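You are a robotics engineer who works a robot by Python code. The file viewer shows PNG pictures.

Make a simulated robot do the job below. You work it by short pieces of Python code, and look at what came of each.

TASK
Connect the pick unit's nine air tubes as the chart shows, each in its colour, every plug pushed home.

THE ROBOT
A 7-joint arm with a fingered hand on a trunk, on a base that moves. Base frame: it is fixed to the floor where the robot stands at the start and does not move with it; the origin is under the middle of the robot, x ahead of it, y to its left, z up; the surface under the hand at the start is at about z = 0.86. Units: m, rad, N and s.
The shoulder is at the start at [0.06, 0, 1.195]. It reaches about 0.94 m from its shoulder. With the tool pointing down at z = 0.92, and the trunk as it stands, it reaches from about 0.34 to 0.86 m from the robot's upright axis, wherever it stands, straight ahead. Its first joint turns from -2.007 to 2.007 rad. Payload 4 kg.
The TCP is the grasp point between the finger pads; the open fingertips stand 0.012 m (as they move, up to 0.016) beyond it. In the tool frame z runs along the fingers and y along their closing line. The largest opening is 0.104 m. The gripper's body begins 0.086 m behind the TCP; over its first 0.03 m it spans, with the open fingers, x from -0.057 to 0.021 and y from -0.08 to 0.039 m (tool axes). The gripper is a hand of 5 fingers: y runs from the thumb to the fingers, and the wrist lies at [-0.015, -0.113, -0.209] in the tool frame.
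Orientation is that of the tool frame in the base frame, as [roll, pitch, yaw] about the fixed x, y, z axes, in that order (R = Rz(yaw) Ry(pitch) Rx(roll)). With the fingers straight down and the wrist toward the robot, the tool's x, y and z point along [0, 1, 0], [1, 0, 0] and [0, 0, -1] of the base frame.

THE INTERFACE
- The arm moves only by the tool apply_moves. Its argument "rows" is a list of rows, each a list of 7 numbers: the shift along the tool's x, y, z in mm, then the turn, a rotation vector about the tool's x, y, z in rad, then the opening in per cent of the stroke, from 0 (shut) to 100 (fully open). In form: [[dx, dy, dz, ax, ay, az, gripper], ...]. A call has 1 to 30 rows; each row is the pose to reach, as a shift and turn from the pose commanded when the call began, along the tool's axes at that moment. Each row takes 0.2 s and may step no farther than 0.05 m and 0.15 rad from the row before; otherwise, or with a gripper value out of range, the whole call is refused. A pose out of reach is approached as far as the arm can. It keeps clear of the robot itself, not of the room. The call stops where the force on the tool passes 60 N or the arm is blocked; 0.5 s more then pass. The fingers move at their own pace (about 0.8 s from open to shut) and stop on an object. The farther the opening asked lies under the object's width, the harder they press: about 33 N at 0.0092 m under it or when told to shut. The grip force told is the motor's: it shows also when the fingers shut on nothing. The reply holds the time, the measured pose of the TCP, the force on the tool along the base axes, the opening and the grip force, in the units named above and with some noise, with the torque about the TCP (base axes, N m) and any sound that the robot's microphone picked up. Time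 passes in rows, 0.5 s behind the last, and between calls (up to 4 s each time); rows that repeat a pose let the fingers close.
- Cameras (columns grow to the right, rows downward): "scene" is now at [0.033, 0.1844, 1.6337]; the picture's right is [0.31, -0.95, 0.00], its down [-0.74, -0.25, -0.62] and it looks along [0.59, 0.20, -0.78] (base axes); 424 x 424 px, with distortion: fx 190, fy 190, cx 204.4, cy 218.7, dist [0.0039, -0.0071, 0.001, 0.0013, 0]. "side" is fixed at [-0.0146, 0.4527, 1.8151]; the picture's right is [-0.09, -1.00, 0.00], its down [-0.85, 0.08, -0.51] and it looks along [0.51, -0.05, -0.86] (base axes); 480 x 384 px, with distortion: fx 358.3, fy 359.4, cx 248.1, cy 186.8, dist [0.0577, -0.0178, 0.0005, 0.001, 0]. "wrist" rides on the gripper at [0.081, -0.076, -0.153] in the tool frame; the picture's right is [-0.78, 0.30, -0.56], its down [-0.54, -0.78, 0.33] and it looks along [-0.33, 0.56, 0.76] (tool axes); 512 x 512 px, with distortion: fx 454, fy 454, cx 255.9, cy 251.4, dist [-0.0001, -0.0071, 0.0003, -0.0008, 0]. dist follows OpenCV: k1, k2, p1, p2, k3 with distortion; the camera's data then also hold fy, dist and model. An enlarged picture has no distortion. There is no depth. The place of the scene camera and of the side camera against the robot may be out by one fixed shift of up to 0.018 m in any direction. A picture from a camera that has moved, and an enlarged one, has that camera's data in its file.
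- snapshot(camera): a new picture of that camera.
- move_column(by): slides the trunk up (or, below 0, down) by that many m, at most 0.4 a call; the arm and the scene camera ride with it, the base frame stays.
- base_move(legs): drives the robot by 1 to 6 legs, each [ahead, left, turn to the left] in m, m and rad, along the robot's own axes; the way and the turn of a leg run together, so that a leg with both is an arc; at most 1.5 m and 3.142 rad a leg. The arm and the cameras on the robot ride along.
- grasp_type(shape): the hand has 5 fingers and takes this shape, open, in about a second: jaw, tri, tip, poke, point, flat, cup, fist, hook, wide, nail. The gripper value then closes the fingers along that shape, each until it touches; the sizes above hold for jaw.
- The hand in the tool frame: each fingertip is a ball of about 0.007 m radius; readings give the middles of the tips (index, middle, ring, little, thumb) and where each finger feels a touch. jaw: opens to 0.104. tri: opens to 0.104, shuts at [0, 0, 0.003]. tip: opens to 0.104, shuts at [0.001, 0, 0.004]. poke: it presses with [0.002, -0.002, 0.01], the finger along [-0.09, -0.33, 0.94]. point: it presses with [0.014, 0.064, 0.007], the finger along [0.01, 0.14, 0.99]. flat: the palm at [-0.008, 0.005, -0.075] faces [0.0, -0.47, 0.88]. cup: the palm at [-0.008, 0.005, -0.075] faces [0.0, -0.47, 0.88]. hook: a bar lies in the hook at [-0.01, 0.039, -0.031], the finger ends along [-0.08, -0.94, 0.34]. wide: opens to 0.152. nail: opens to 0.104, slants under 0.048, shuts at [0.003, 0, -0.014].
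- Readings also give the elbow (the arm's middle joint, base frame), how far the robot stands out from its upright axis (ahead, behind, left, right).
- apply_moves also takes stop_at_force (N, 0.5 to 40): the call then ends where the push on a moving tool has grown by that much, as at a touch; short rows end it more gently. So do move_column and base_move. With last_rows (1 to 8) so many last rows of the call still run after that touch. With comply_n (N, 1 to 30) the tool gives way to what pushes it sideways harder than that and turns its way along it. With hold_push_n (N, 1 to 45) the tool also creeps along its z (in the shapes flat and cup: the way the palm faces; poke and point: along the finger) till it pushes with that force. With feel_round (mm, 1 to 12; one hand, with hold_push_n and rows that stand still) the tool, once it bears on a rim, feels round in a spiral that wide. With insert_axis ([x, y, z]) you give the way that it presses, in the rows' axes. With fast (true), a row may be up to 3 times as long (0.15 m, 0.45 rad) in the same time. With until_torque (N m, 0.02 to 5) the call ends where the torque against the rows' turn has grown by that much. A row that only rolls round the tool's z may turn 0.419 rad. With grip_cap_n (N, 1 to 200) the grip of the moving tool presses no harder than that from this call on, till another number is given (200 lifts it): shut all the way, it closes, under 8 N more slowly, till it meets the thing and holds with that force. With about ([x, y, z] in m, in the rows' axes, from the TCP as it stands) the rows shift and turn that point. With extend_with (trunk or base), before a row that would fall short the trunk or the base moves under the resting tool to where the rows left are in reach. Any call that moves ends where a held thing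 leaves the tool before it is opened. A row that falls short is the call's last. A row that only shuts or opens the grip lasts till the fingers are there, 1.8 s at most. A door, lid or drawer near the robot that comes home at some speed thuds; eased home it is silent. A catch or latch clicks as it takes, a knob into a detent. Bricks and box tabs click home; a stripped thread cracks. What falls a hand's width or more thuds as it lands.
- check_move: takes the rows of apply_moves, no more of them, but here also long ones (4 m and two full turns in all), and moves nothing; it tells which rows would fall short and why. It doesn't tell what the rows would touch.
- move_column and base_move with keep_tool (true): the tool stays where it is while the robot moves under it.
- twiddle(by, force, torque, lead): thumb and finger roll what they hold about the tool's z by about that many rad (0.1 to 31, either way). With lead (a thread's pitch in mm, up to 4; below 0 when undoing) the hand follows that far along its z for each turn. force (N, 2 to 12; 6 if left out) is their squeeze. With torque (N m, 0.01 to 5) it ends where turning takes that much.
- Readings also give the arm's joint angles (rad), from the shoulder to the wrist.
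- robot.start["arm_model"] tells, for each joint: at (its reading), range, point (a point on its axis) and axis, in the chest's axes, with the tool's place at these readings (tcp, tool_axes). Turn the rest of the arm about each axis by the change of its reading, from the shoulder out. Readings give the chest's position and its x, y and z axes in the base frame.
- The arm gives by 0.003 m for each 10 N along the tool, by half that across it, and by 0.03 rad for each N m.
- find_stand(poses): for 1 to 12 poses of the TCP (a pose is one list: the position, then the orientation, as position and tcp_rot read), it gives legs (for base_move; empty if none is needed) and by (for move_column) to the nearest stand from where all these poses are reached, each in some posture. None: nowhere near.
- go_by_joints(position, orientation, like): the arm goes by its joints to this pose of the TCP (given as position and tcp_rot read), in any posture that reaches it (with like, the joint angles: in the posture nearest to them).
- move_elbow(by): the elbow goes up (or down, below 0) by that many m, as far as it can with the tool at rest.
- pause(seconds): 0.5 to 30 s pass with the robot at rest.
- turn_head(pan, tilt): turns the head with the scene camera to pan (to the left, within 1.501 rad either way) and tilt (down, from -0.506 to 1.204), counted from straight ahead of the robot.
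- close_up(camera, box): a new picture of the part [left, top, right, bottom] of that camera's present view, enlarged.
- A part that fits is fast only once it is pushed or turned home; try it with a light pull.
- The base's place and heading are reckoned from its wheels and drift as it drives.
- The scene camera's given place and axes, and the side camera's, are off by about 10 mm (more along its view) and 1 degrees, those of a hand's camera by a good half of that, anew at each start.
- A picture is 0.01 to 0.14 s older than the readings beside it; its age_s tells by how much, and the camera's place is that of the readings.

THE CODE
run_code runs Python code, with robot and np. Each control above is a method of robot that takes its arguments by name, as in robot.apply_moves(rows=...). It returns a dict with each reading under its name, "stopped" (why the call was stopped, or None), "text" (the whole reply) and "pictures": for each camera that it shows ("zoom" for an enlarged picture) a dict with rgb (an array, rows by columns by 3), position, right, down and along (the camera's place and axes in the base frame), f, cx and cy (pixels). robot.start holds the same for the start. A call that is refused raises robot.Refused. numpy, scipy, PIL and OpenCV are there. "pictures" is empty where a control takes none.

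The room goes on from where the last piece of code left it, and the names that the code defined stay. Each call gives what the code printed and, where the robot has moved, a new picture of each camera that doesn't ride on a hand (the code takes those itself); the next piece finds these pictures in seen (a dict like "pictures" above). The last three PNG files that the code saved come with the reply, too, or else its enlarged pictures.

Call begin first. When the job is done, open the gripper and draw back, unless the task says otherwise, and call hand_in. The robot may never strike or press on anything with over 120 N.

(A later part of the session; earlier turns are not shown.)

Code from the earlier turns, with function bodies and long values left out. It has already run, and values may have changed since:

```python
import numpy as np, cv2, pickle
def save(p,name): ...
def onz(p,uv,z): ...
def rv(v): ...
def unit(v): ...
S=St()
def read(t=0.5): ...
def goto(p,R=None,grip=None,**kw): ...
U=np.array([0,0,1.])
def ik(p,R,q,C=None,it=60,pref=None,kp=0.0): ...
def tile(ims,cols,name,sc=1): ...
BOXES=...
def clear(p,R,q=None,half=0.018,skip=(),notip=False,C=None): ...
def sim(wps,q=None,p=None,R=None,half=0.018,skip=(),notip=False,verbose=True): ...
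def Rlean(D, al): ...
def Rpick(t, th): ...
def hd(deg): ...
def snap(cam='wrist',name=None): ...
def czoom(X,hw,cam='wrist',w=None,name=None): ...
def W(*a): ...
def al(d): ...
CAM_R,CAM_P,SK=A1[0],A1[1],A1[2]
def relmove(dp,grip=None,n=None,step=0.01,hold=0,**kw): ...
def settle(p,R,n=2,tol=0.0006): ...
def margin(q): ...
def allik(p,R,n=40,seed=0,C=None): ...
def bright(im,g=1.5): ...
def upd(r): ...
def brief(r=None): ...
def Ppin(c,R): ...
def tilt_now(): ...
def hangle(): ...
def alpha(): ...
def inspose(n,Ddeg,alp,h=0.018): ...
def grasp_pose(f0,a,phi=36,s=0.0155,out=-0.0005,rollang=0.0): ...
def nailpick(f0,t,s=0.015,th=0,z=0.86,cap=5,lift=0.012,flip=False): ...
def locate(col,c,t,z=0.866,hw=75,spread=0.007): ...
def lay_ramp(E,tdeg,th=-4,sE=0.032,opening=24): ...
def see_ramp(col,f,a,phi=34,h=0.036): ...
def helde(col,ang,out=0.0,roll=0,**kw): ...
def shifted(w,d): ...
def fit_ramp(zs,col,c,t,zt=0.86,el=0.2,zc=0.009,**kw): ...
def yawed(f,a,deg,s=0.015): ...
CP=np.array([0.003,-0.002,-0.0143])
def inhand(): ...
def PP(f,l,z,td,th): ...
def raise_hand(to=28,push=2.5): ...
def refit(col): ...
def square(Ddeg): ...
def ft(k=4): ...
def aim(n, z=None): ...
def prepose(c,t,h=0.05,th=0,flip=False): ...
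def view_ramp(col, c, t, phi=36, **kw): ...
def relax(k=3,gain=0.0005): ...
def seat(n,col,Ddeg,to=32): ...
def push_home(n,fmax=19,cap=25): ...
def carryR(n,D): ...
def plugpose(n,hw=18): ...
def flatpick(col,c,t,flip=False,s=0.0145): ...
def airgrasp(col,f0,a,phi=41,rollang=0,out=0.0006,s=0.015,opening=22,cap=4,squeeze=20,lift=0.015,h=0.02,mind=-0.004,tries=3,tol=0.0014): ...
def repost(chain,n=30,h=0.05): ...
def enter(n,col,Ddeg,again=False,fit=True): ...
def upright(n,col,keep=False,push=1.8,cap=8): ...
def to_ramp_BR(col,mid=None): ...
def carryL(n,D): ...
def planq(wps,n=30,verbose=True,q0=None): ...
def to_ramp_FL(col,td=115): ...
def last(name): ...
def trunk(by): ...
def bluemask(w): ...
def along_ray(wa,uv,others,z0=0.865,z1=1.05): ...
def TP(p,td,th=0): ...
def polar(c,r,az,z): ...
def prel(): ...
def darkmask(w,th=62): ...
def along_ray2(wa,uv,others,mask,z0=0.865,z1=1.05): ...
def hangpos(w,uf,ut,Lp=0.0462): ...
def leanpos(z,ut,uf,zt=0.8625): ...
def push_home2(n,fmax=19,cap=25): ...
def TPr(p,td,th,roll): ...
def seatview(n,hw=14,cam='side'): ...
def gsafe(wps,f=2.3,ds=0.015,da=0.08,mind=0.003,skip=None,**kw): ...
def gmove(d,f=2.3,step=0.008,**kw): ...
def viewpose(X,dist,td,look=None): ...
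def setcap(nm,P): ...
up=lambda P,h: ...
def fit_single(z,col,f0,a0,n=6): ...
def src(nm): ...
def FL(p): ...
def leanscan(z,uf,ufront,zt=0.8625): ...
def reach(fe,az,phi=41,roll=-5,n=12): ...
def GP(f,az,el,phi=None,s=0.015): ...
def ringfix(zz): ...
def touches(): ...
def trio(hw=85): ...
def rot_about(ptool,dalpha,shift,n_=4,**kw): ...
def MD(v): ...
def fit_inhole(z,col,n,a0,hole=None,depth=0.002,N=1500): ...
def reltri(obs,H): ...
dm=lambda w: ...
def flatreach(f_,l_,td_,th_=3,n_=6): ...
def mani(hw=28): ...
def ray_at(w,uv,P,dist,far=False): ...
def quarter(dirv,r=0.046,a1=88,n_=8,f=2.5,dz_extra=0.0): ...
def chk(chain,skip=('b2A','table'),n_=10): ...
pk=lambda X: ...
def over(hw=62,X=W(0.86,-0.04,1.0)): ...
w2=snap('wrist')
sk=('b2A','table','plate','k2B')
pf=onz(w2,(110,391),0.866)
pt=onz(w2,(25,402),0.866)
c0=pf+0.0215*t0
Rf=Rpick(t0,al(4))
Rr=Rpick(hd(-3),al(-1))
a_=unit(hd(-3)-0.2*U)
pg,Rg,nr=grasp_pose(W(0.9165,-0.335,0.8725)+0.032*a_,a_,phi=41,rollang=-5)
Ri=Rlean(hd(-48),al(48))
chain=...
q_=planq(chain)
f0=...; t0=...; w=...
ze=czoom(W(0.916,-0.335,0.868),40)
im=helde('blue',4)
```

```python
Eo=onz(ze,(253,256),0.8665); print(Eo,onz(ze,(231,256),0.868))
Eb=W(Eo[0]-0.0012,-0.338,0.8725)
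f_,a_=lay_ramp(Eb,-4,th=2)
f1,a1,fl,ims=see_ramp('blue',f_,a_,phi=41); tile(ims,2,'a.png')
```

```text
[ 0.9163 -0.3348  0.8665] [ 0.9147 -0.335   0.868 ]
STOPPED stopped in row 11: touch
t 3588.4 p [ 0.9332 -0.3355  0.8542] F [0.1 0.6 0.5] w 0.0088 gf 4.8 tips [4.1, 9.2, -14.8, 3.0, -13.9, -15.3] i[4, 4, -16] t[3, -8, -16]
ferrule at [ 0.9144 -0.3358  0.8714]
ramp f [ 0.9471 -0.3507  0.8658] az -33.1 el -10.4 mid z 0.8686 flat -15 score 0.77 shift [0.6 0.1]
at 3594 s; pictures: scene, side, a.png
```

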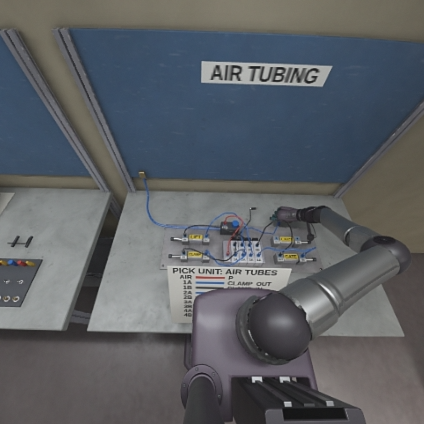

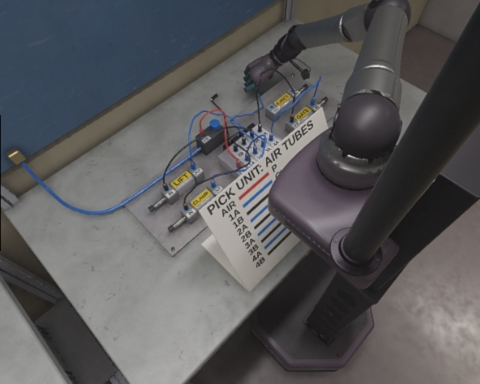

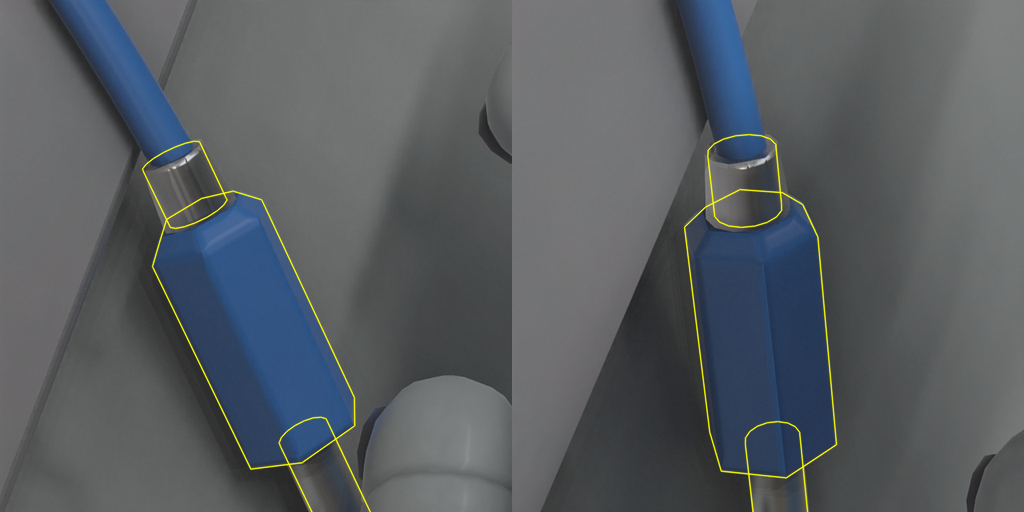

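```python
BOXES['plate']=((0.675,-0.51,0.85),(0.9165,0.272,0.868))
for ra in (0,-5,-10):
    pg,Rg,nr=grasp_pose(f1,a1,phi=41,s=0.015,out=0.0006,rollang=ra); q,e=ik(pg,Rg,S.q); print(ra,np.round(Rg[:,1],2),round(e,4),[(round(d,4),a,b) for d,a,b in clear(pg,Rg,q,0.018,('b2A',),False)[:5]])
src('flatang')
```

```text
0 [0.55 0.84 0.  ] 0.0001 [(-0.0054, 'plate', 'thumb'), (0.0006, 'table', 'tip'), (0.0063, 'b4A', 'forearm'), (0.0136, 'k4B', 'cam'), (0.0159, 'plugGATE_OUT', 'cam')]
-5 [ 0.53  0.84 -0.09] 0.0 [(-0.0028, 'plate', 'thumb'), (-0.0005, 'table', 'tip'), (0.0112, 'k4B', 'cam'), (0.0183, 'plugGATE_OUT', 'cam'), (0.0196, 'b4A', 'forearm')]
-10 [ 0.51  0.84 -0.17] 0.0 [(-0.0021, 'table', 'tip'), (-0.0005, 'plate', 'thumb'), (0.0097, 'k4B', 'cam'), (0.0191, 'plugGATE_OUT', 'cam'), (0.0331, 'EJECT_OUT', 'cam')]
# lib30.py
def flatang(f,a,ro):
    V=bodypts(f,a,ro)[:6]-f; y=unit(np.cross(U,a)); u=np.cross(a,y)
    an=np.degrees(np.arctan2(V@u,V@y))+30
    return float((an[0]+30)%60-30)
at 3594 s; pictures: none, as the robot has not moved
```

```python
s_=0.014; cP=f1-s_*a1; a2=rv(U*al(8))@a1; f2=cP+s_*a2
pg,Rg,nr=grasp_pose(f2,a2,phi=41,s=s_,out=0.0006,rollang=-7); q,e=ik(pg,Rg,S.q); print([(round(d,4),a,b) for d,a,b in clear(pg,Rg,q,0.016,('b2A',),False)[:5]])
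ok,ims=airgrasp('blue',f2,a2,phi=41,rollang=-7,s=s_,opening=20); print(ok,inhand()[:2]); tile(ims,2,'a.png')
```

```text
[(-0.0011, 'table', 'tip'), (-0.0007, 'plate', 'thumb'), (0.0267, 'k4B', 'cam'), (0.0291, 'b4A', 'forearm'), (0.0302, 'plugGATE_IN', 'cam')]
STOPPED stopped in row 9: touch
left over 1.2 mm
t 3602.6 p [ 0.9432 -0.3463  0.8596] F [-0.1  0.1  0.4] w 0.0084 gf 3.2 tips [3.4, 9.1, -14.7, 2.6, -14.2, -15.3] i[3, 5, -13] t[3, -8, -14]
held: angle 41.1 yaw -2.6 out 1.4 y 0.6 front 14.3 roll -4 score 0.53 tip [-15.9  -2.6   4. ]
t 3603.7 p [ 0.9433 -0.3463  0.8594] F [-0.3  0.1  0.2] w 0.0067 gf 9.1 tips [3.5, 10.1, -12.8, 2.7, -13.4, -15.1] i[1, 5, -11] t[0, -8, -10]
t 3604.8 p [ 0.9437 -0.346   0.8731] F [-0.3 -0.  -0.5] w 0.0067 gf 9.1 tips [3.5, 10.1, -12.8, 2.7, -13.4, -15.1] i[1, 5, -11] t[0, -7, -10]
held: angle 39.4 yaw -0.7 out 1.4 y 0.7 front 15.0 roll -9 score 0.53 tip [-17.   -1.6   3.9]
True (0.0013588817279193612, 0.014995238256474353)
at 3605 s; pictures: scene, side, a.png
```

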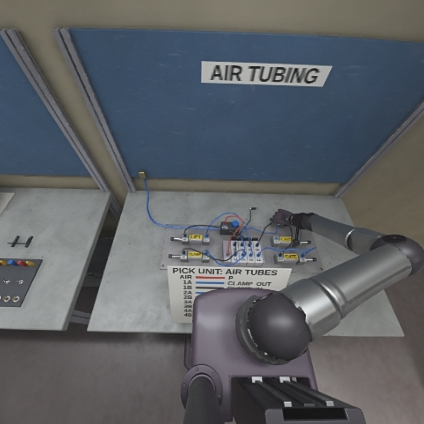

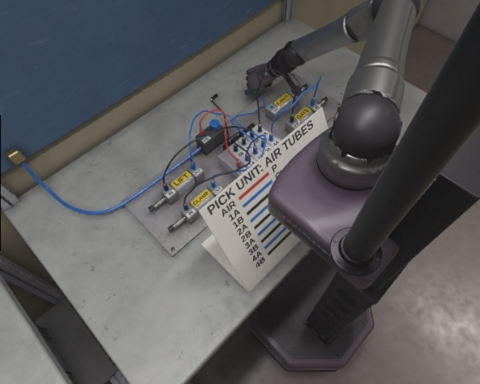

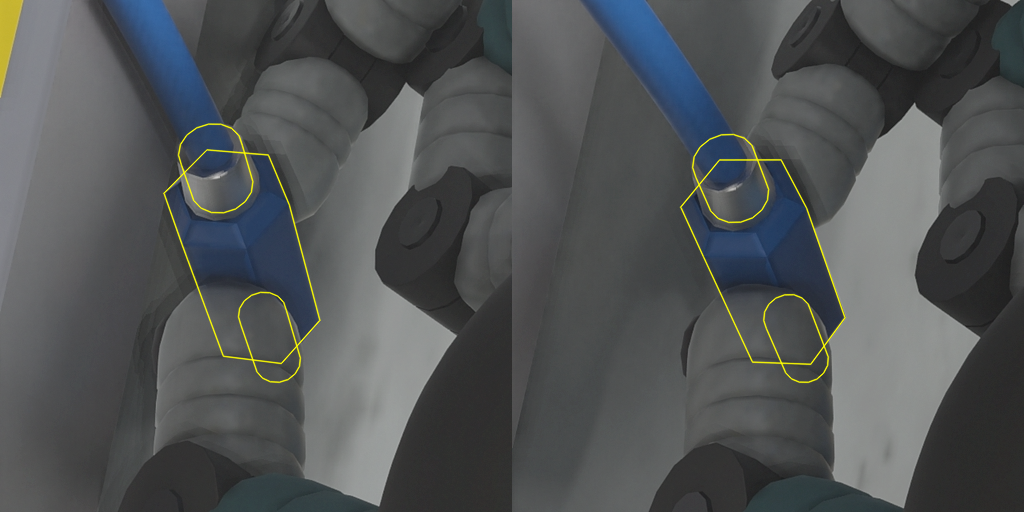

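```python
relmove(0*U,n=1,hold=5,grip_cap_n=18); brief(); im=refit('blue'); print(inhand()[:2]); save(im,'a.png')
```

```text
t 3606.0 p [ 0.9437 -0.3461  0.8732] F [ 0.2  0.2 -0.2] w 0.0064 gf 8.5 tips [3.5, 10.1, -12.8, 2.7, -13.4, -15.1] i[1, 5, -10] t[1, -8, -11]
held: angle 39.2 yaw -1.0 out 1.5 y 0.6 front 15.2 roll -8 score 0.54 tip [-17.1  -1.8   4.1]
(0.001506381641431988, 0.015183568780376962)
at 3606 s; pictures: scene, side, a.png
```

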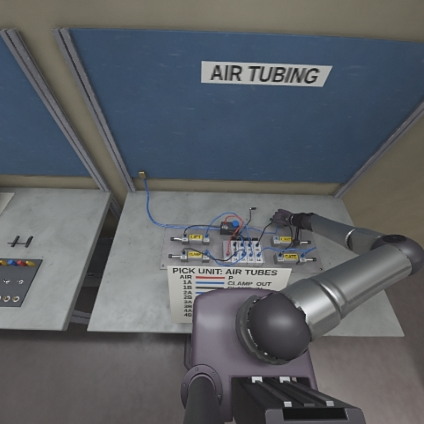

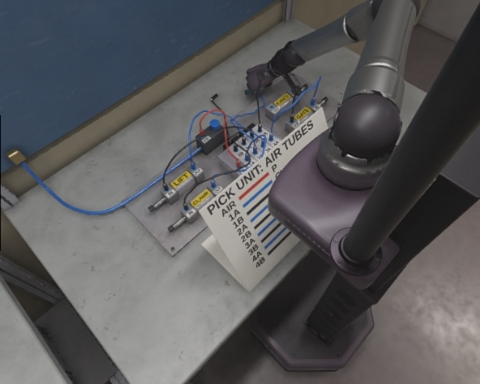

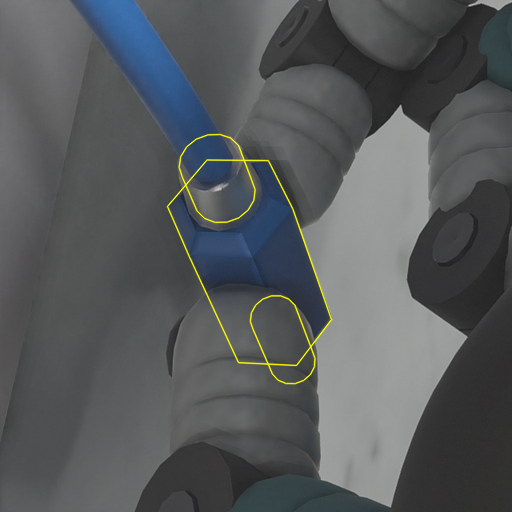

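```python
def heldpose(fe_world,az,el,sE=0.032,roll=0):
    # hand pose that puts the point sE behind the plug's front at fe_world with the plug along az, el
    a=hd(az)*np.cos(al(el))+U*np.sin(al(el)); y=unit(np.cross(U,a)); y=rv(a*al(roll))@y
    at=S.ha; yt=unit(np.array([0,1,0.])-at*at[1]); R=np.array([a,y,np.cross(a,y)]).T@np.array([at,yt,np.cross(at,yt)])
    return W(*fe_world)-R@(S.hf-sE*S.ha),R
w1=heldpose((0.925,-0.335,0.892),0,-10); w2_=heldpose((0.925,-0.335,0.892),22,-10)
print(sim([w1,w2_],verbose=False,skip=('b2A',)))
gsafe([w1,w2_],ds=0.008,da=0.06,f=2.5); brief(); w=snap('wrist'); im=refit('blue'); tile([bright(w),im],2,'a.png')
```

```text
([(0.0148, 'carriage', 'upper'), (0.0149, 'plate', 'tip'), (0.0155, 'table', 'tip'), (0.0182, 'b4A', 'cam')], np.float64(7.383957678021153e-06), array([ 0.9222,  1.7369,  0.8285,  0.6537, -0.2193,  1.3081, -2.8577]))
t 3609.6 p [ 0.9487 -0.3232  0.8807] F [ 0.2  0.7 -0.1] w 0.0063 gf 7.8 tips [3.5, 10.1, -12.8, 2.7, -13.4, -15.1] i[2, 5, -12] t[2, -8, -11]
held: angle 38.3 yaw -1.7 out 1.9 y 1.4 front 16.0 roll -5 score 0.56 tip [-17.8  -1.5   4.5]
at 3610 s; pictures: scene, side, a.png
```

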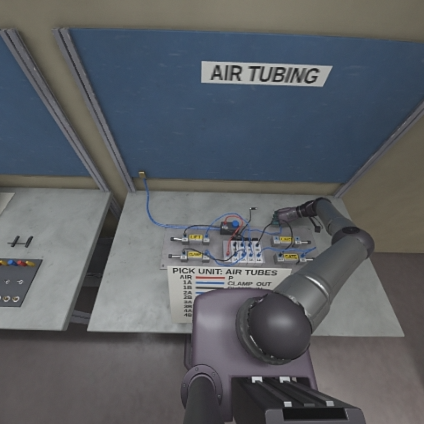

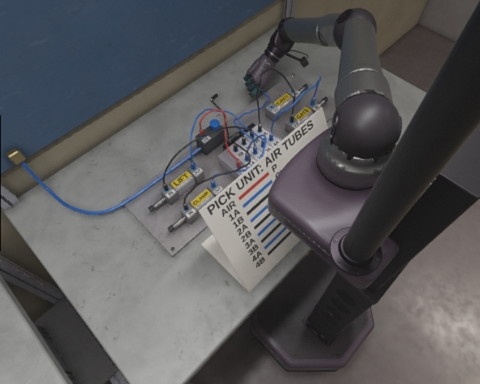

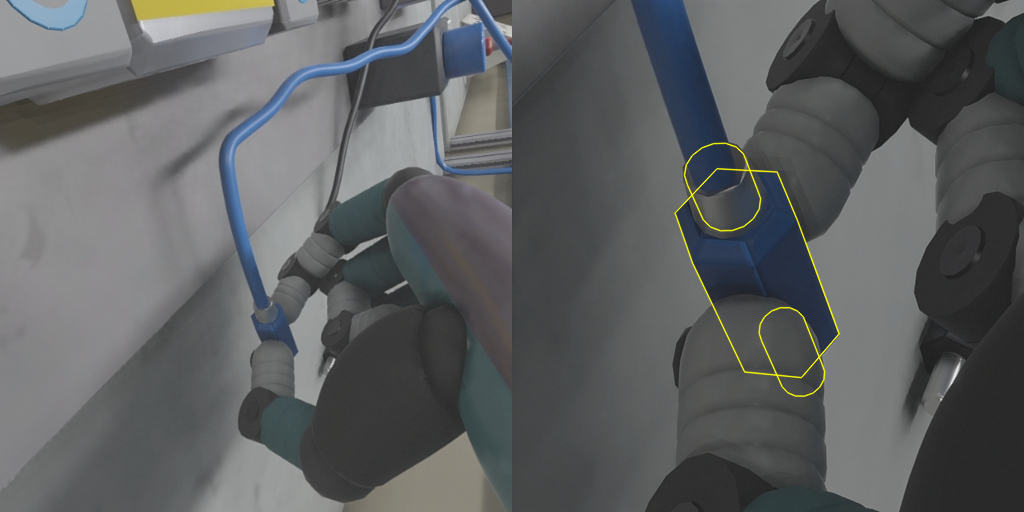

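```python
pR=heldpose((0.9143,-0.335,0.8725),2,-11.5,roll=-2)
gsafe([(pR[0]+0.016*U,pR[1])],ds=0.008,da=0.06,f=2.5); im=refit('blue')
pR=heldpose((0.9143,-0.335,0.8725),2,-11.5,roll=-2); fe=S.hf-0.032*S.ha
goto(pR[0]+0.006*U,pR[1],ds=0.005); settle(pR[0]+0.006*U,pR[1])
w=snap('wrist'); e=((w['tp']+w['tR']@fe+S.p+S.R@fe)/2-W(0.9143,-0.335,0))*[1,1,0]; relmove(-e,n=1)
relmove(-0.011*U,step=0.001,stop_at_force=1.5); brief(); print('ferrule at',S.p+S.R@fe)
f_=S.p+S.R@S.hf; a_=S.R@S.ha; relmove(0*U,grip=19,n=1,hold=2)
nr=S.R@inhand()[2]; relmove(-0.028*nr+0.004*unit(a_*[1,1,0]),step=0.006,stop_at_force=3)
f1,a1,fl,ims=view_ramp('blue',f_-0.0135*a_,unit(a_*[1,1,0])); tile(ims,2,'a.png')
```

```text
held: angle 35.6 yaw -4.2 out 1.9 y 0.7 front 13.9 roll -4 score 0.53 tip [-16.9  -3.2   2.3]
STOPPED stopped in row 8: touch
t 3621.2 p [ 0.9416 -0.3323  0.8578] F [ 0.2 -0.5  0.3] w 0.0066 gf 8.7 tips [4.7, 9.9, -12.4, 2.6, -12.1, -16.5] i[4, 5, -13] t[3, -7, -13]
ferrule at [ 0.9152 -0.3351  0.8715]
ramp f [ 0.9473 -0.345   0.8624] az -31.3 el -11.0 mid z 0.8654 flat 24 score 0.77 shift [-0.2  0.4]
at 3627 s; pictures: scene, side, a.png
```

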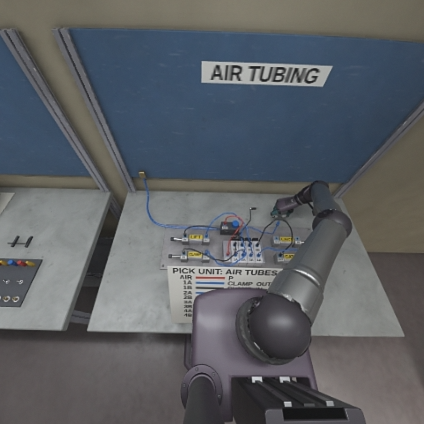

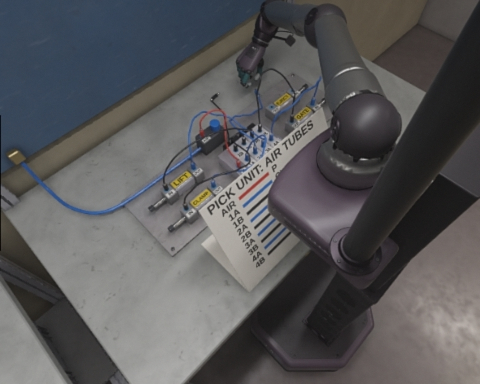

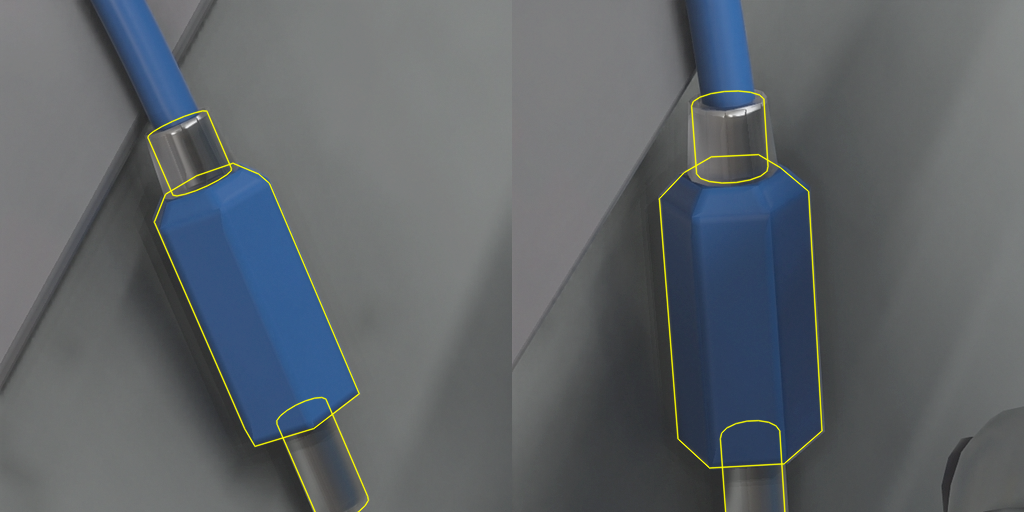

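```python
cg=W(0.9315,-0.3405,0.869); tt=hd(-12); a_=unit(tt-0.2*U)
pg,Rg,nr=grasp_pose(cg+0.015*a_,a_,phi=41,rollang=-2)
gsafe([(pg-0.034*nr+0.003*tt,Rg)],ds=0.01,mind=0.0,grip=24); settle(pg-0.034*nr+0.003*tt,Rg); read(); zA=czoom(cg,65)
R1=Rpick(hd(-45),0); gsafe([(Ppin(cg+0.045*U+0.012*hd(-40),R1),R1)],ds=0.012,mind=0.0); relmove(0*U,n=1,hold=2); read(); zB=czoom(cg,65)
gsafe([(pg-0.034*nr+0.003*tt,Rg)],ds=0.012,mind=0.0); relmove(0*U,n=1,hold=2); read(); zC=czoom(cg,65)
f1,a1,fl,ims=fit_ramp([zB,zA],'blue',cg,hd(-31)); f1b,a1b,fl,ims2=fit_ramp([zB,zC],'blue',cg,hd(-31)); tile(ims+ims2[1:],3,'a.png')
```

```text
ramp f [ 0.9464 -0.346   0.8649] az -31.2 el -11.0 mid z 0.8679 flat 22 score 0.78 shift [ 0.8 -0. ]
ramp f [ 0.9464 -0.3462  0.8654] az -31.4 el -10.6 mid z 0.8683 flat 22 score 0.77 shift [1.  0.1]
at 3638 s; pictures: scene, side, a.png
```

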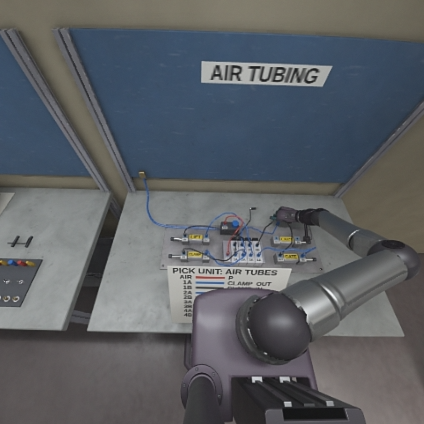

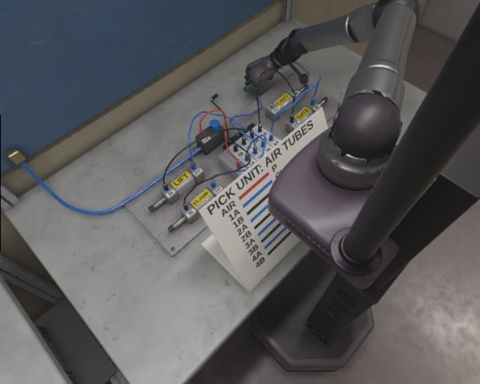

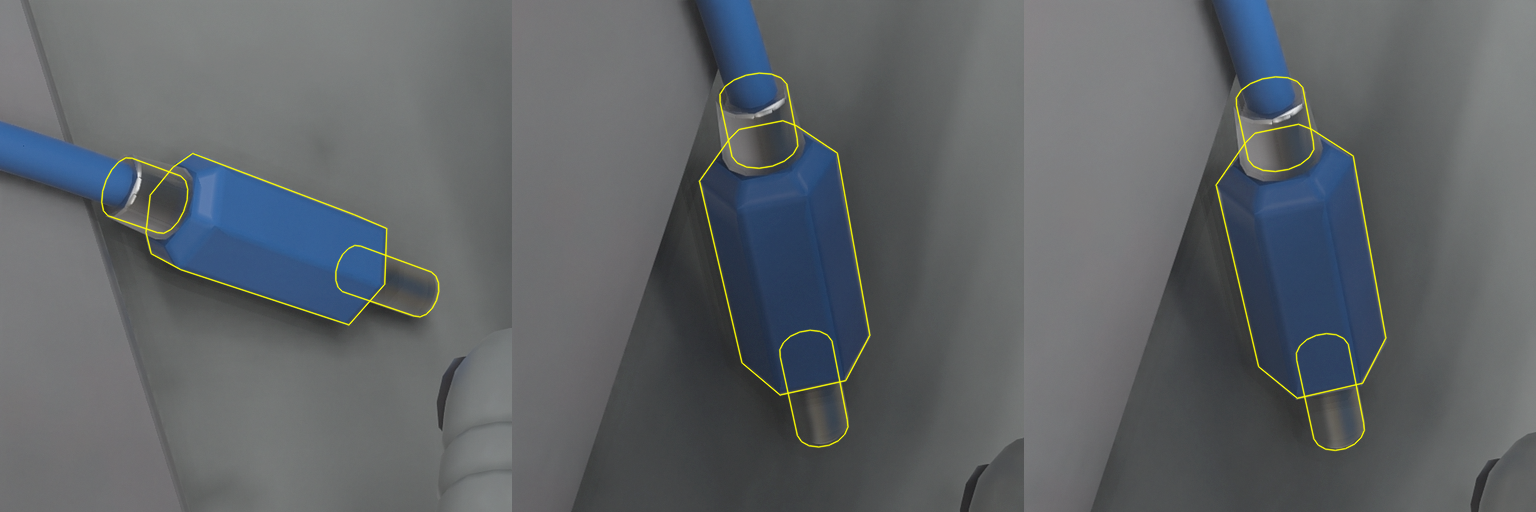

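```python
f1=(f1+f1b)/2+0.0004*U; s_=0.015; cP=f1-s_*a1; a2=rv(U*al(19))@a1; f2=cP+s_*a2
pg,Rg,nr=grasp_pose(f2,a2,phi=41,s=s_,out=0.0004,rollang=-2.5); q,e=ik(pg,Rg,S.q); print([(round(d,4),a,b) for d,a,b in clear(pg,Rg,q,0.018,('b2A',),False)[:5]])
ok,ims=airgrasp('blue',f2,a2,phi=41,rollang=-2.5,s=s_,opening=24,out=0.0003,tol=0.0011); print(ok,inhand()[:2]); tile(ims,2,'a.png')
```

```text
[(0.0001, 'table', 'tip'), (0.0002, 'plate', 'thumb'), (0.0111, 'plugGATE_IN', 'cam'), (0.0127, 'b4A', 'cam'), (0.0235, 'EJECT_IN', 'cam')]
left over 1.5 mm
t 3645.9 p [ 0.943  -0.3399  0.8594] F [ 0.  -0.1  0.1] w 0.0077 gf 3.8 tips [3.3, 10.2, -13.2, 3.8, -14.3, -14.6] i[2, 5, -14] t[2, -9, -12]
held: angle 42.6 yaw -0.9 out -0.6 y -0.2 front 14.9 roll -8 score 0.40 tip [-17.2  -2.6   3.4]
t 3647.0 p [ 0.9431 -0.3399  0.8595] F [0.  0.  0.6] w 0.0061 gf 19.5 tips [5.0, 8.9, -14.3, 1.7, -12.8, -15.2] i[4, 5, -13] t[2, -8, -13]
t 3648.0 p [ 0.9425 -0.3399  0.8723] F [-0.3 -0.7  0.4] w 0.006 gf 19.9 tips [5.0, 8.9, -14.3, 2.0, -12.3, -15.3] i[3, 4, -13] t[2, -9, -13]
held: angle 33.2 yaw -1.1 out -1.0 y 0.6 front 12.8 roll -14 score 0.59 tip [-18.3  -1.9  -1.5]
True (-0.0009828480169678283, 0.01282655959054016)
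at 3648 s; pictures: scene, side, a.png
```

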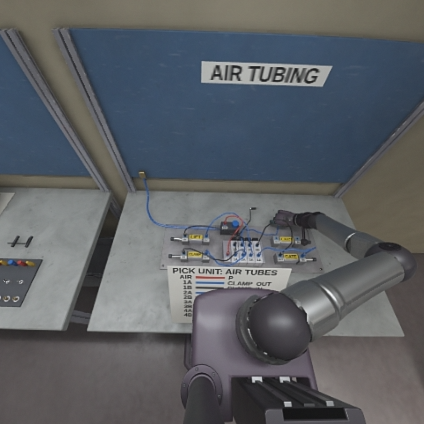

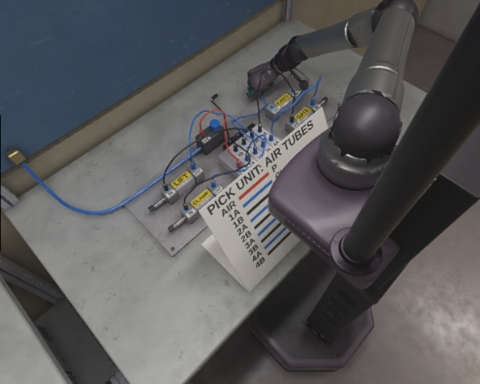

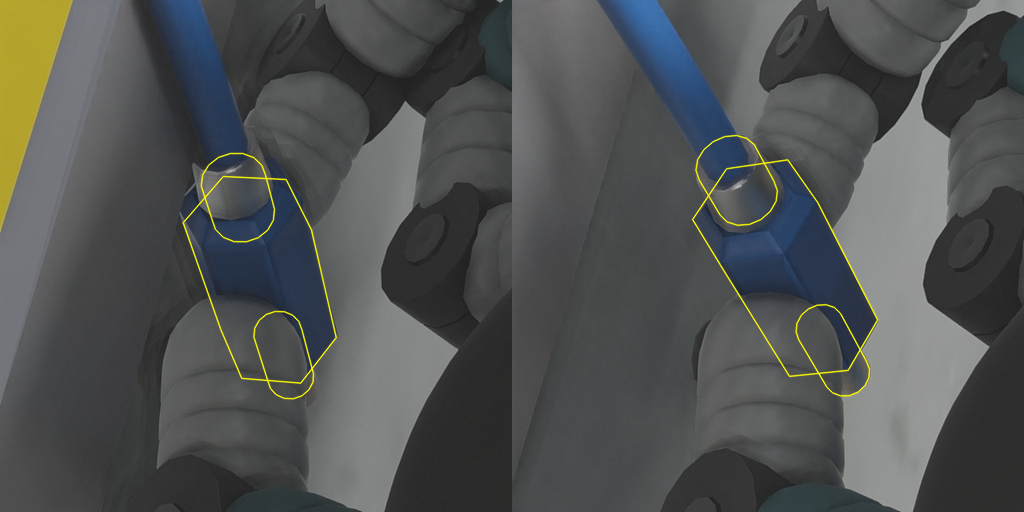

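```python
n='EJECT_OUT'; D=-52
wp=[GP((0.965,-0.345,0.93),-25,-15),GP((0.95,-0.35,1.04),-40,-28),GP((0.91,-0.34,1.08),-48,-50),GP((0.87,-0.315,1.03),-52,-72),GP((0.835,-0.30,0.97),-52,-80)]
q_=S.q.copy(); p_,R_=S.p,S.R
for w_ in wp:
    r_,e_,q_=sim([w_],q=q_,p=p_,R=R_,verbose=False,skip=('b2A',)); p_,R_=w_; print(round(e_,4),np.round(q_,2),round(margin(q_),2),r_[:3])
gsafe(wp[:1],f=2.5,ds=0.01); im1=refit('blue'); gsafe(wp[1:2],f=2.5,ds=0.01); im2=refit('blue'); brief()
tile([im1,im2,over(X=W(0.87,-0.22,1.0))[0]],3,'a.png')
```

```text
0.0 [ 1.05  1.47  0.73  1.15 -0.04  0.64 -2.15] 0.86 [(0.0203, 'b4A', 'cam'), (0.0244, 'plate', 'thumb'), (0.0273, 'plugGATE_IN', 'cam')]
0.0 [ 1.03  1.18  0.65  1.26  0.09  0.75 -1.73] 0.93 [(0.0362, 'k4B', 'cam'), (0.0541, 'carriage', 'upper'), (0.0626, 'b4A', 'cam')]
0.0 [ 1.01  1.15  0.58  1.16  0.17  1.1  -1.43] 0.91 [(0.071, 'carriage', 'upper'), (0.0997, 'k4B', 'cam'), (0.139, 'b4A', 'cam')]
0.0 [ 1.01  1.34  0.54  1.02  0.23  1.33 -1.28] 0.68 [(0.0595, 'carriage', 'upper'), (0.0604, 'k4B', 'thumb'), (0.1136, 'b4A', 'thumb')]
0.0 [ 1.02  1.49  0.51  0.98  0.23  1.38 -1.29] 0.63 [(0.0488, 'k4B', 'thumb'), (0.0493, 'carriage', 'upper'), (0.0598, 'EJECT_OUT', 'knuckle')]
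held: angle 32.3 yaw -8.3 out -0.5 y 0.7 front 13.0 roll -8 score 0.63 tip [-18.2  -4.9  -1.5]
held: angle 30.9 yaw -1.7 out -0.5 y 1.1 front 13.9 roll -12 score 0.70 tip [-19.5  -1.7  -1.4]
t 3655.6 p [ 0.9423 -0.3437  1.0322] F [-0.8 -0.3 -0.3] w 0.0058 gf 20.1 tips [3.8, 9.0, -14.3, 2.4, -11.8, -14.5] i[4, 5, -13] t[2, -8, -14]
at 3656 s; pictures: scene, side, a.png
```

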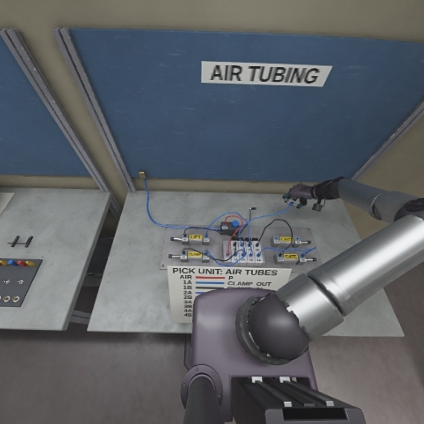

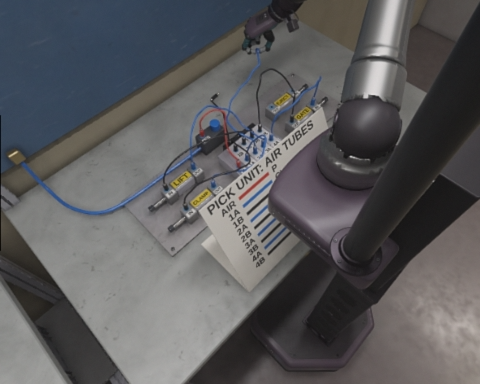

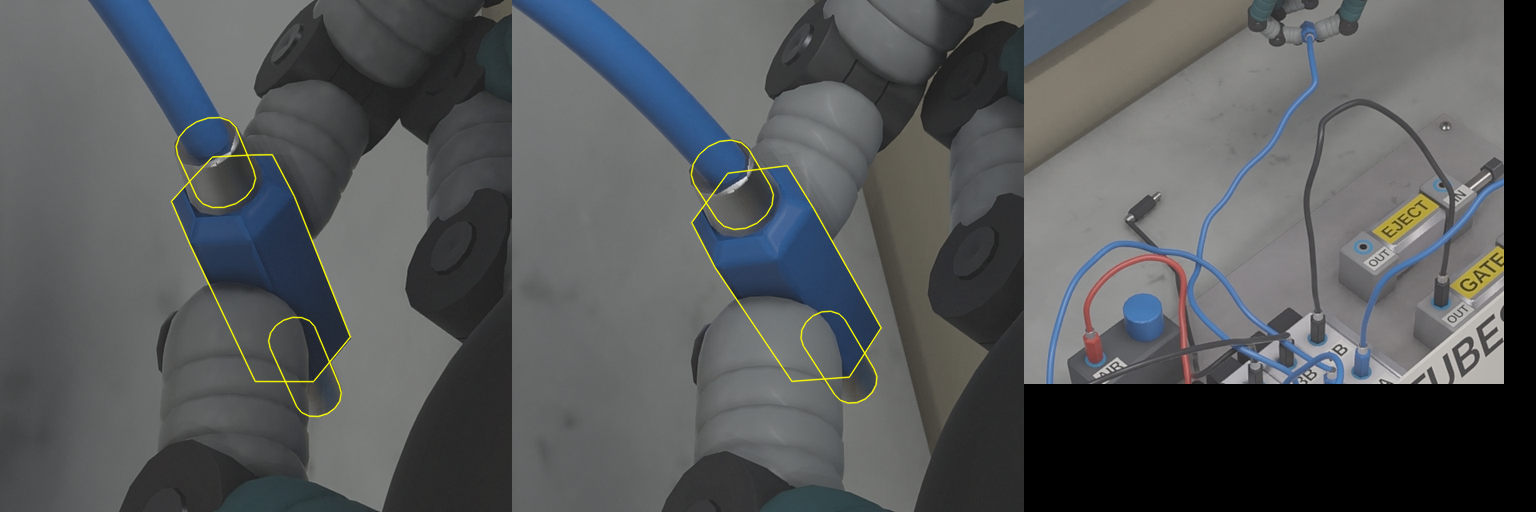

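```python
gsafe(wp[2:3],f=2.5,ds=0.01); im1=refit('blue'); gsafe(wp[3:4],f=2.5,ds=0.01); im2=refit('blue'); brief(); print(alpha())
tile([im1,im2,over(X=W(0.87,-0.22,1.0))[0]],3,'a.png')
```

```text
held: angle 28.2 yaw -2.9 out -0.8 y 0.3 front 12.3 roll -12 score 0.69 tip [-18.8  -3.   -3.5]
held: angle 30.8 yaw -3.0 out -0.5 y 0.7 front 13.0 roll -10 score 0.59 tip [-18.8  -2.7  -1.9]
t 3661.8 p [ 0.8649 -0.3034  1.0321] F [-1.3  0.2 -1. ] w 0.0056 gf 19.9 tips [3.8, 9.0, -14.3, 2.8, -11.6, -13.9] i[3, 5, -14] t[3, -8, -14]
38.90383428938291
at 3662 s; pictures: scene, side, a.png
```

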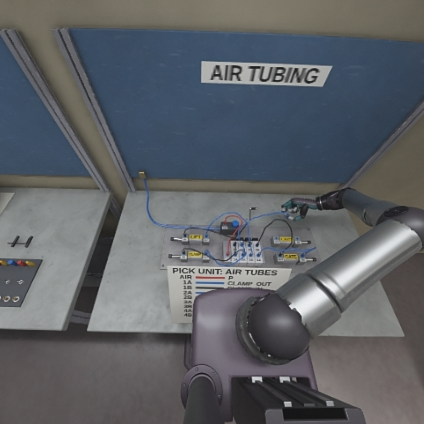

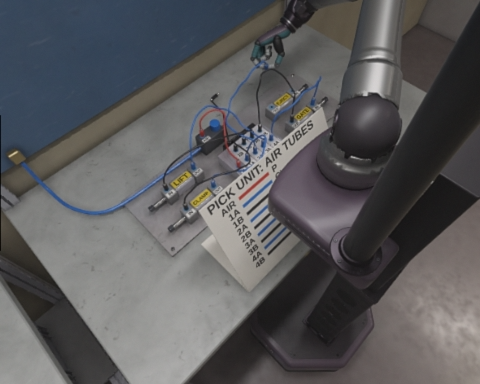

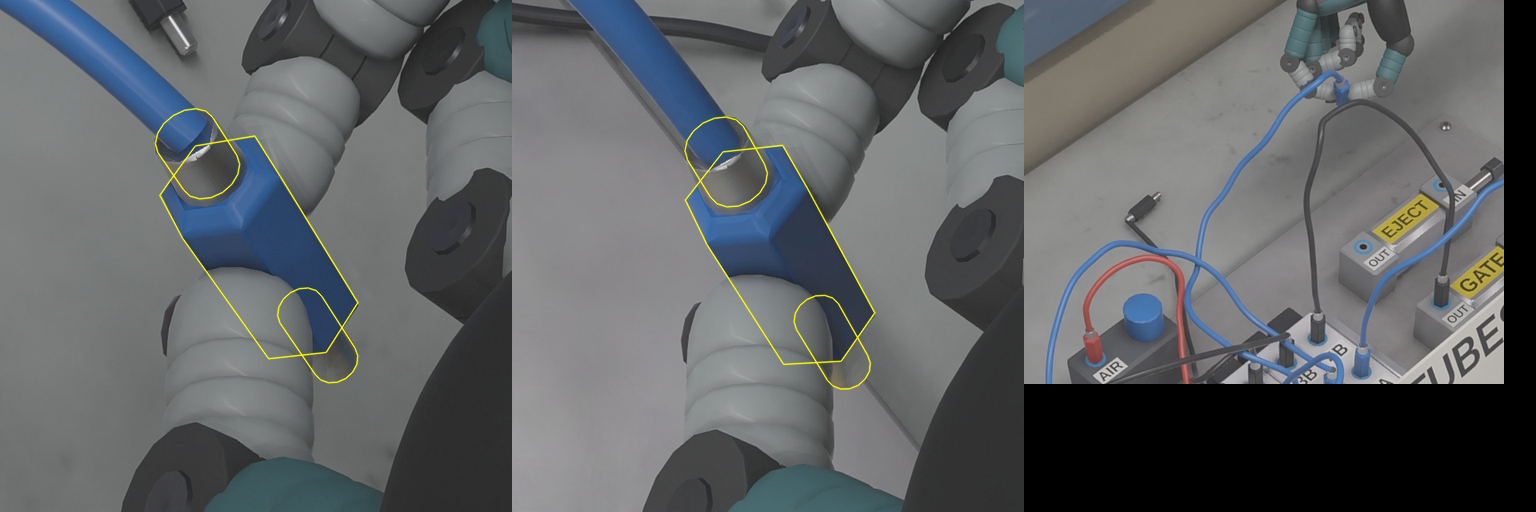

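```python
for D_ in (-35,-42,-48,-55,-62):
    for al_ in (50,54,58):
        p_,R_=inspose(n,D_,al_,-0.004); q_,e_=ik(p_,R_,S.q)
        print(D_,al_,round(e_,4),np.round(q_,2),round(margin(q_),2),[(round(d,4),a,b) for d,a,b in clear(p_,R_,q_,0.012,('b2A',),False)[:4]])
```

```text
-35 50 0.0 [ 0.87  1.7   0.48  0.65  0.1   1.66 -1.39] 0.35 [(0.0092, 'EJECT_OUT', 'knuckle'), (0.0129, 'EJECT', 'tip'), (0.0214, 'carriage', 'upper'), (0.0419, 'plate', 'knuckle')]
-35 54 0.0 [ 0.83  1.77  0.48  0.52  0.11  1.77 -1.34] 0.24 [(0.0086, 'EJECT_OUT', 'knuckle'), (0.0107, 'carriage', 'upper'), (0.0132, 'EJECT', 'tip'), (0.0385, 'plate', 'knuckle')]
-35 58 0.0001 [ 0.79  1.85  0.49  0.36  0.13  1.89 -1.3 ] 0.11 [(-0.002, 'carriage', 'upper'), (0.0083, 'EJECT_OUT', 'knuckle'), (0.0133, 'EJECT', 'tip'), (0.035, 'plate', 'knuckle')]
-42 50 0.0 [ 0.92  1.67  0.49  0.75  0.15  1.56 -1.35] 0.45 [(0.008, 'EJECT_OUT', 'knuckle'), (0.0128, 'EJECT', 'knuckle'), (0.0264, 'carriage', 'upper'), (0.0419, 'plate', 'knuckle')]
-42 54 0.0001 [ 0.9   1.73  0.49  0.64  0.16  1.66 -1.3 ] 0.35 [(0.0073, 'EJECT_OUT', 'knuckle'), (0.0123, 'EJECT', 'knuckle'), (0.0163, 'carriage', 'upper'), (0.0385, 'plate', 'knuckle')]
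-42 58 0.0 [ 0.87  1.79  0.49  0.51  0.18  1.76 -1.26] 0.24 [(0.0051, 'carriage', 'upper'), (0.0069, 'EJECT_OUT', 'knuckle'), (0.0119, 'EJECT', 'knuckle'), (0.035, 'plate', 'knuckle')]
-48 50 0.0 [ 0.97  1.64  0.49  0.83  0.19  1.47 -1.32] 0.54 [(0.0073, 'EJECT_OUT', 'knuckle'), (0.0111, 'EJECT', 'knuckle'), (0.0315, 'carriage', 'upper'), (0.0419, 'plate', 'knuckle')]
-48 54 0.0 [ 0.95  1.69  0.49  0.73  0.2   1.56 -1.28] 0.45 [(0.0066, 'EJECT_OUT', 'knuckle'), (0.0104, 'EJECT', 'knuckle'), (0.0218, 'carriage', 'upper'), (0.0385, 'plate', 'knuckle')]
-48 58 0.0001 [ 0.93  1.75  0.49  0.62  0.22  1.66 -1.23] 0.35 [(0.0062, 'EJECT_OUT', 'knuckle'), (0.0098, 'EJECT', 'knuckle'), (0.0113, 'carriage', 'upper'), (0.035, 'plate', 'knuckle')]
-55 50 0.0 [ 1.03  1.61  0.5   0.92  0.24  1.36 -1.29] 0.65 [(0.0071, 'EJECT_OUT', 'knuckle'), (0.0089, 'EJECT', 'knuckle'), (0.0377, 'carriage', 'upper'), (0.0379, 'EJECT_IN', 'knuckle')]
-55 54 0.0 [ 1.01  1.66  0.5   0.84  0.25  1.45 -1.25] 0.56 [(0.0064, 'EJECT_OUT', 'knuckle'), (0.0079, 'EJECT', 'knuckle'), (0.0288, 'carriage', 'upper'), (0.0357, 'EJECT_IN', 'knuckle')]
-55 58 0.0 [ 0.99  1.71  0.5   0.74  0.27  1.54 -1.21] 0.47 [(0.006, 'EJECT_OUT', 'knuckle'), (0.0071, 'EJECT', 'knuckle'), (0.0191, 'carriage', 'upper'), (0.0323, 'EJECT_IN', 'palm')]
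-62 50 0.0 [ 1.09  1.59  0.51  1.02  0.29  1.25 -1.28] 0.76 [(0.0067, 'EJECT', 'knuckle'), (0.0075, 'EJECT_OUT', 'knuckle'), (0.0326, 'EJECT_IN', 'knuckle'), (0.0416, 'carriage', 'upper')]
-62 54 0.0 [ 1.07  1.63  0.51  0.94  0.3   1.33 -1.24] 0.68 [(0.0054, 'EJECT', 'knuckle'), (0.0069, 'EJECT_OUT', 'knuckle'), (0.03, 'EJECT_IN', 'knuckle'), (0.0354, 'carriage', 'upper')]
-62 58 0.0 [ 1.06  1.68  0.5   0.86  0.31  1.42 -1.2 ] 0.59 [(0.0043, 'EJECT', 'knuckle'), (0.0065, 'EJECT_OUT', 'knuckle'), (0.0268, 'carriage', 'upper'), (0.027, 'EJECT_IN', 'palm')]
at 3662 s; pictures: none, as the robot has not moved
```

```python
D=-53
gsafe([inspose(n,D,54,0.05)],f=2.5,ds=0.01,da=0.06); im1=refit('blue')
al_=min(57,90-hangle()-1); gsafe([inspose(n,D,al_,0.018)],f=2.5,ds=0.008,da=0.06); im2=refit('blue'); brief(); print(alpha(),inhand()[:2],tilt_now())
tile([im1,im2,over(X=W(0.85,-0.25,0.98))[0]],3,'a.png')
```

```text
held: angle 32.2 yaw -4.8 out 0.5 y 0.5 front 13.7 roll -7 score 0.59 tip [-18.4  -3.6  -0.3]
held: angle 32.6 yaw -5.0 out 0.3 y 0.5 front 13.5 roll -6 score 0.58 tip [-18.2  -3.7  -0.3]
t 3667.2 p [ 0.8224 -0.2829  0.9479] F [ 0.1  0.2 -0.7] w 0.0055 gf 20.4 tips [3.8, 8.2, -14.1, 3.6, -13.2, -15.9] i[4, 4, -13] t[4, -8, -15]
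56.83741327697768 (0.00032886789818797635, 0.013412712542456871) [-3.8303 -3.4972]
at 3667 s; pictures: scene, side, a.png
```

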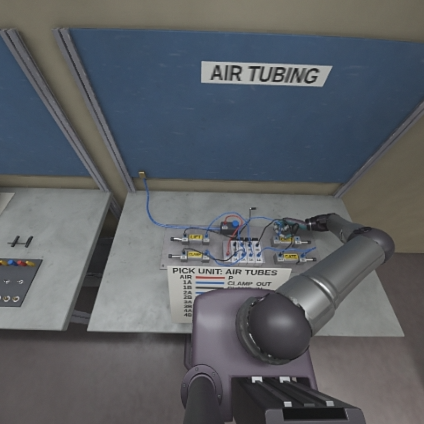

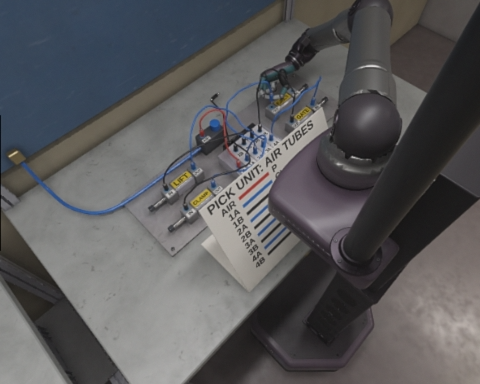

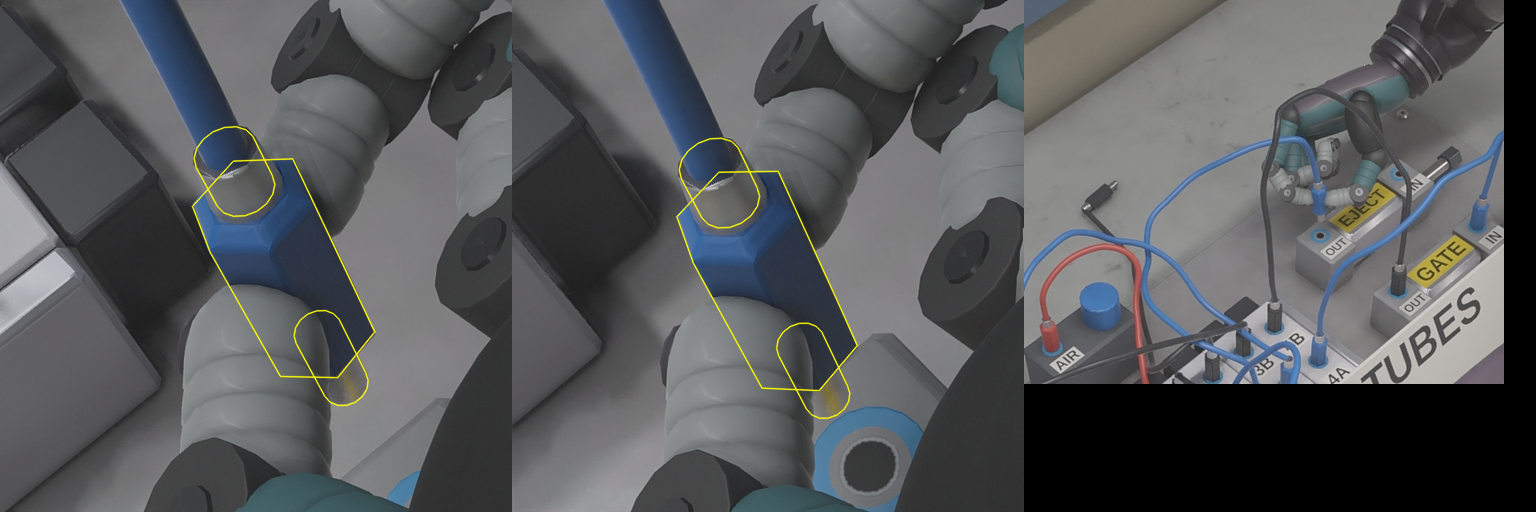

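```python
square(D); print([(round(d,4),a,b) for d,a,b in clear(S.p-0.022*U,S.R,S.q,0.012,('b2A',),False)[:3]])
ok,ims=enter(n,'blue',D,fit=True); print(ok,S.f); za=czoom(SK[n]+0.008*U,7,'side'); tile(ims+[bright(za)],3,'a.png'); prel()
```

```text
[(0.0092, 'EJECT_OUT', 'knuckle'), (0.01, 'EJECT', 'knuckle'), (0.026, 'carriage', 'upper')]
held: angle 32.5 yaw -4.9 out 0.2 y 0.3 front 13.1 roll -6 score 0.56 tip [-18.   -3.9  -0.7]
  hole off [-0.6  0.2] score 0.73 tip->hole [ -0.1   1.1 -19.4] tilt [ 0.3 -0.3]
  hole off [0.6 0.3] score 0.66 tip->hole [ 0.4 -0.7 -6.1] tilt [ 0.3 -0.2]
  hole off [-1.2 -0. ] score 0.56 tip->hole [ 0.2 -1.  -2.1] tilt [ 0.3 -0.2]
STOPPED stopped in row 7: touch
t 3672.7 p [ 0.82   -0.2854  0.9282] F [-0.4  0.  -0.3] w 0.0055 gf 19.7 tips [3.8, 8.2, -14.1, 3.4, -12.7, -14.8] i[3, 4, -14] t[3, -9, -14]
  hole off [ 0.6 -0.5] score 0.35 tip->hole [-0.7  0.9  0.7] tilt [ 0.3 -0.2]
STOPPED stopped in row 7: touch
  hole off [ 0.1 -0.7] score 0.38 tip->hole [-0.2  0.   3.1] tilt [ 0.3 -0.2]
  hole off [ 0.1 -0.7] score 0.38 tip->hole [-0.2  0.   3.1] tilt [ 0.3 -0.2]
entered
True [ 0.9398 -0.2946 -0.3   ]
pinch rel [-0.4 -1.8 22.9] alongD 1.2 alongY -1.4
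at 3676 s; pictures: scene, side, a.png
```

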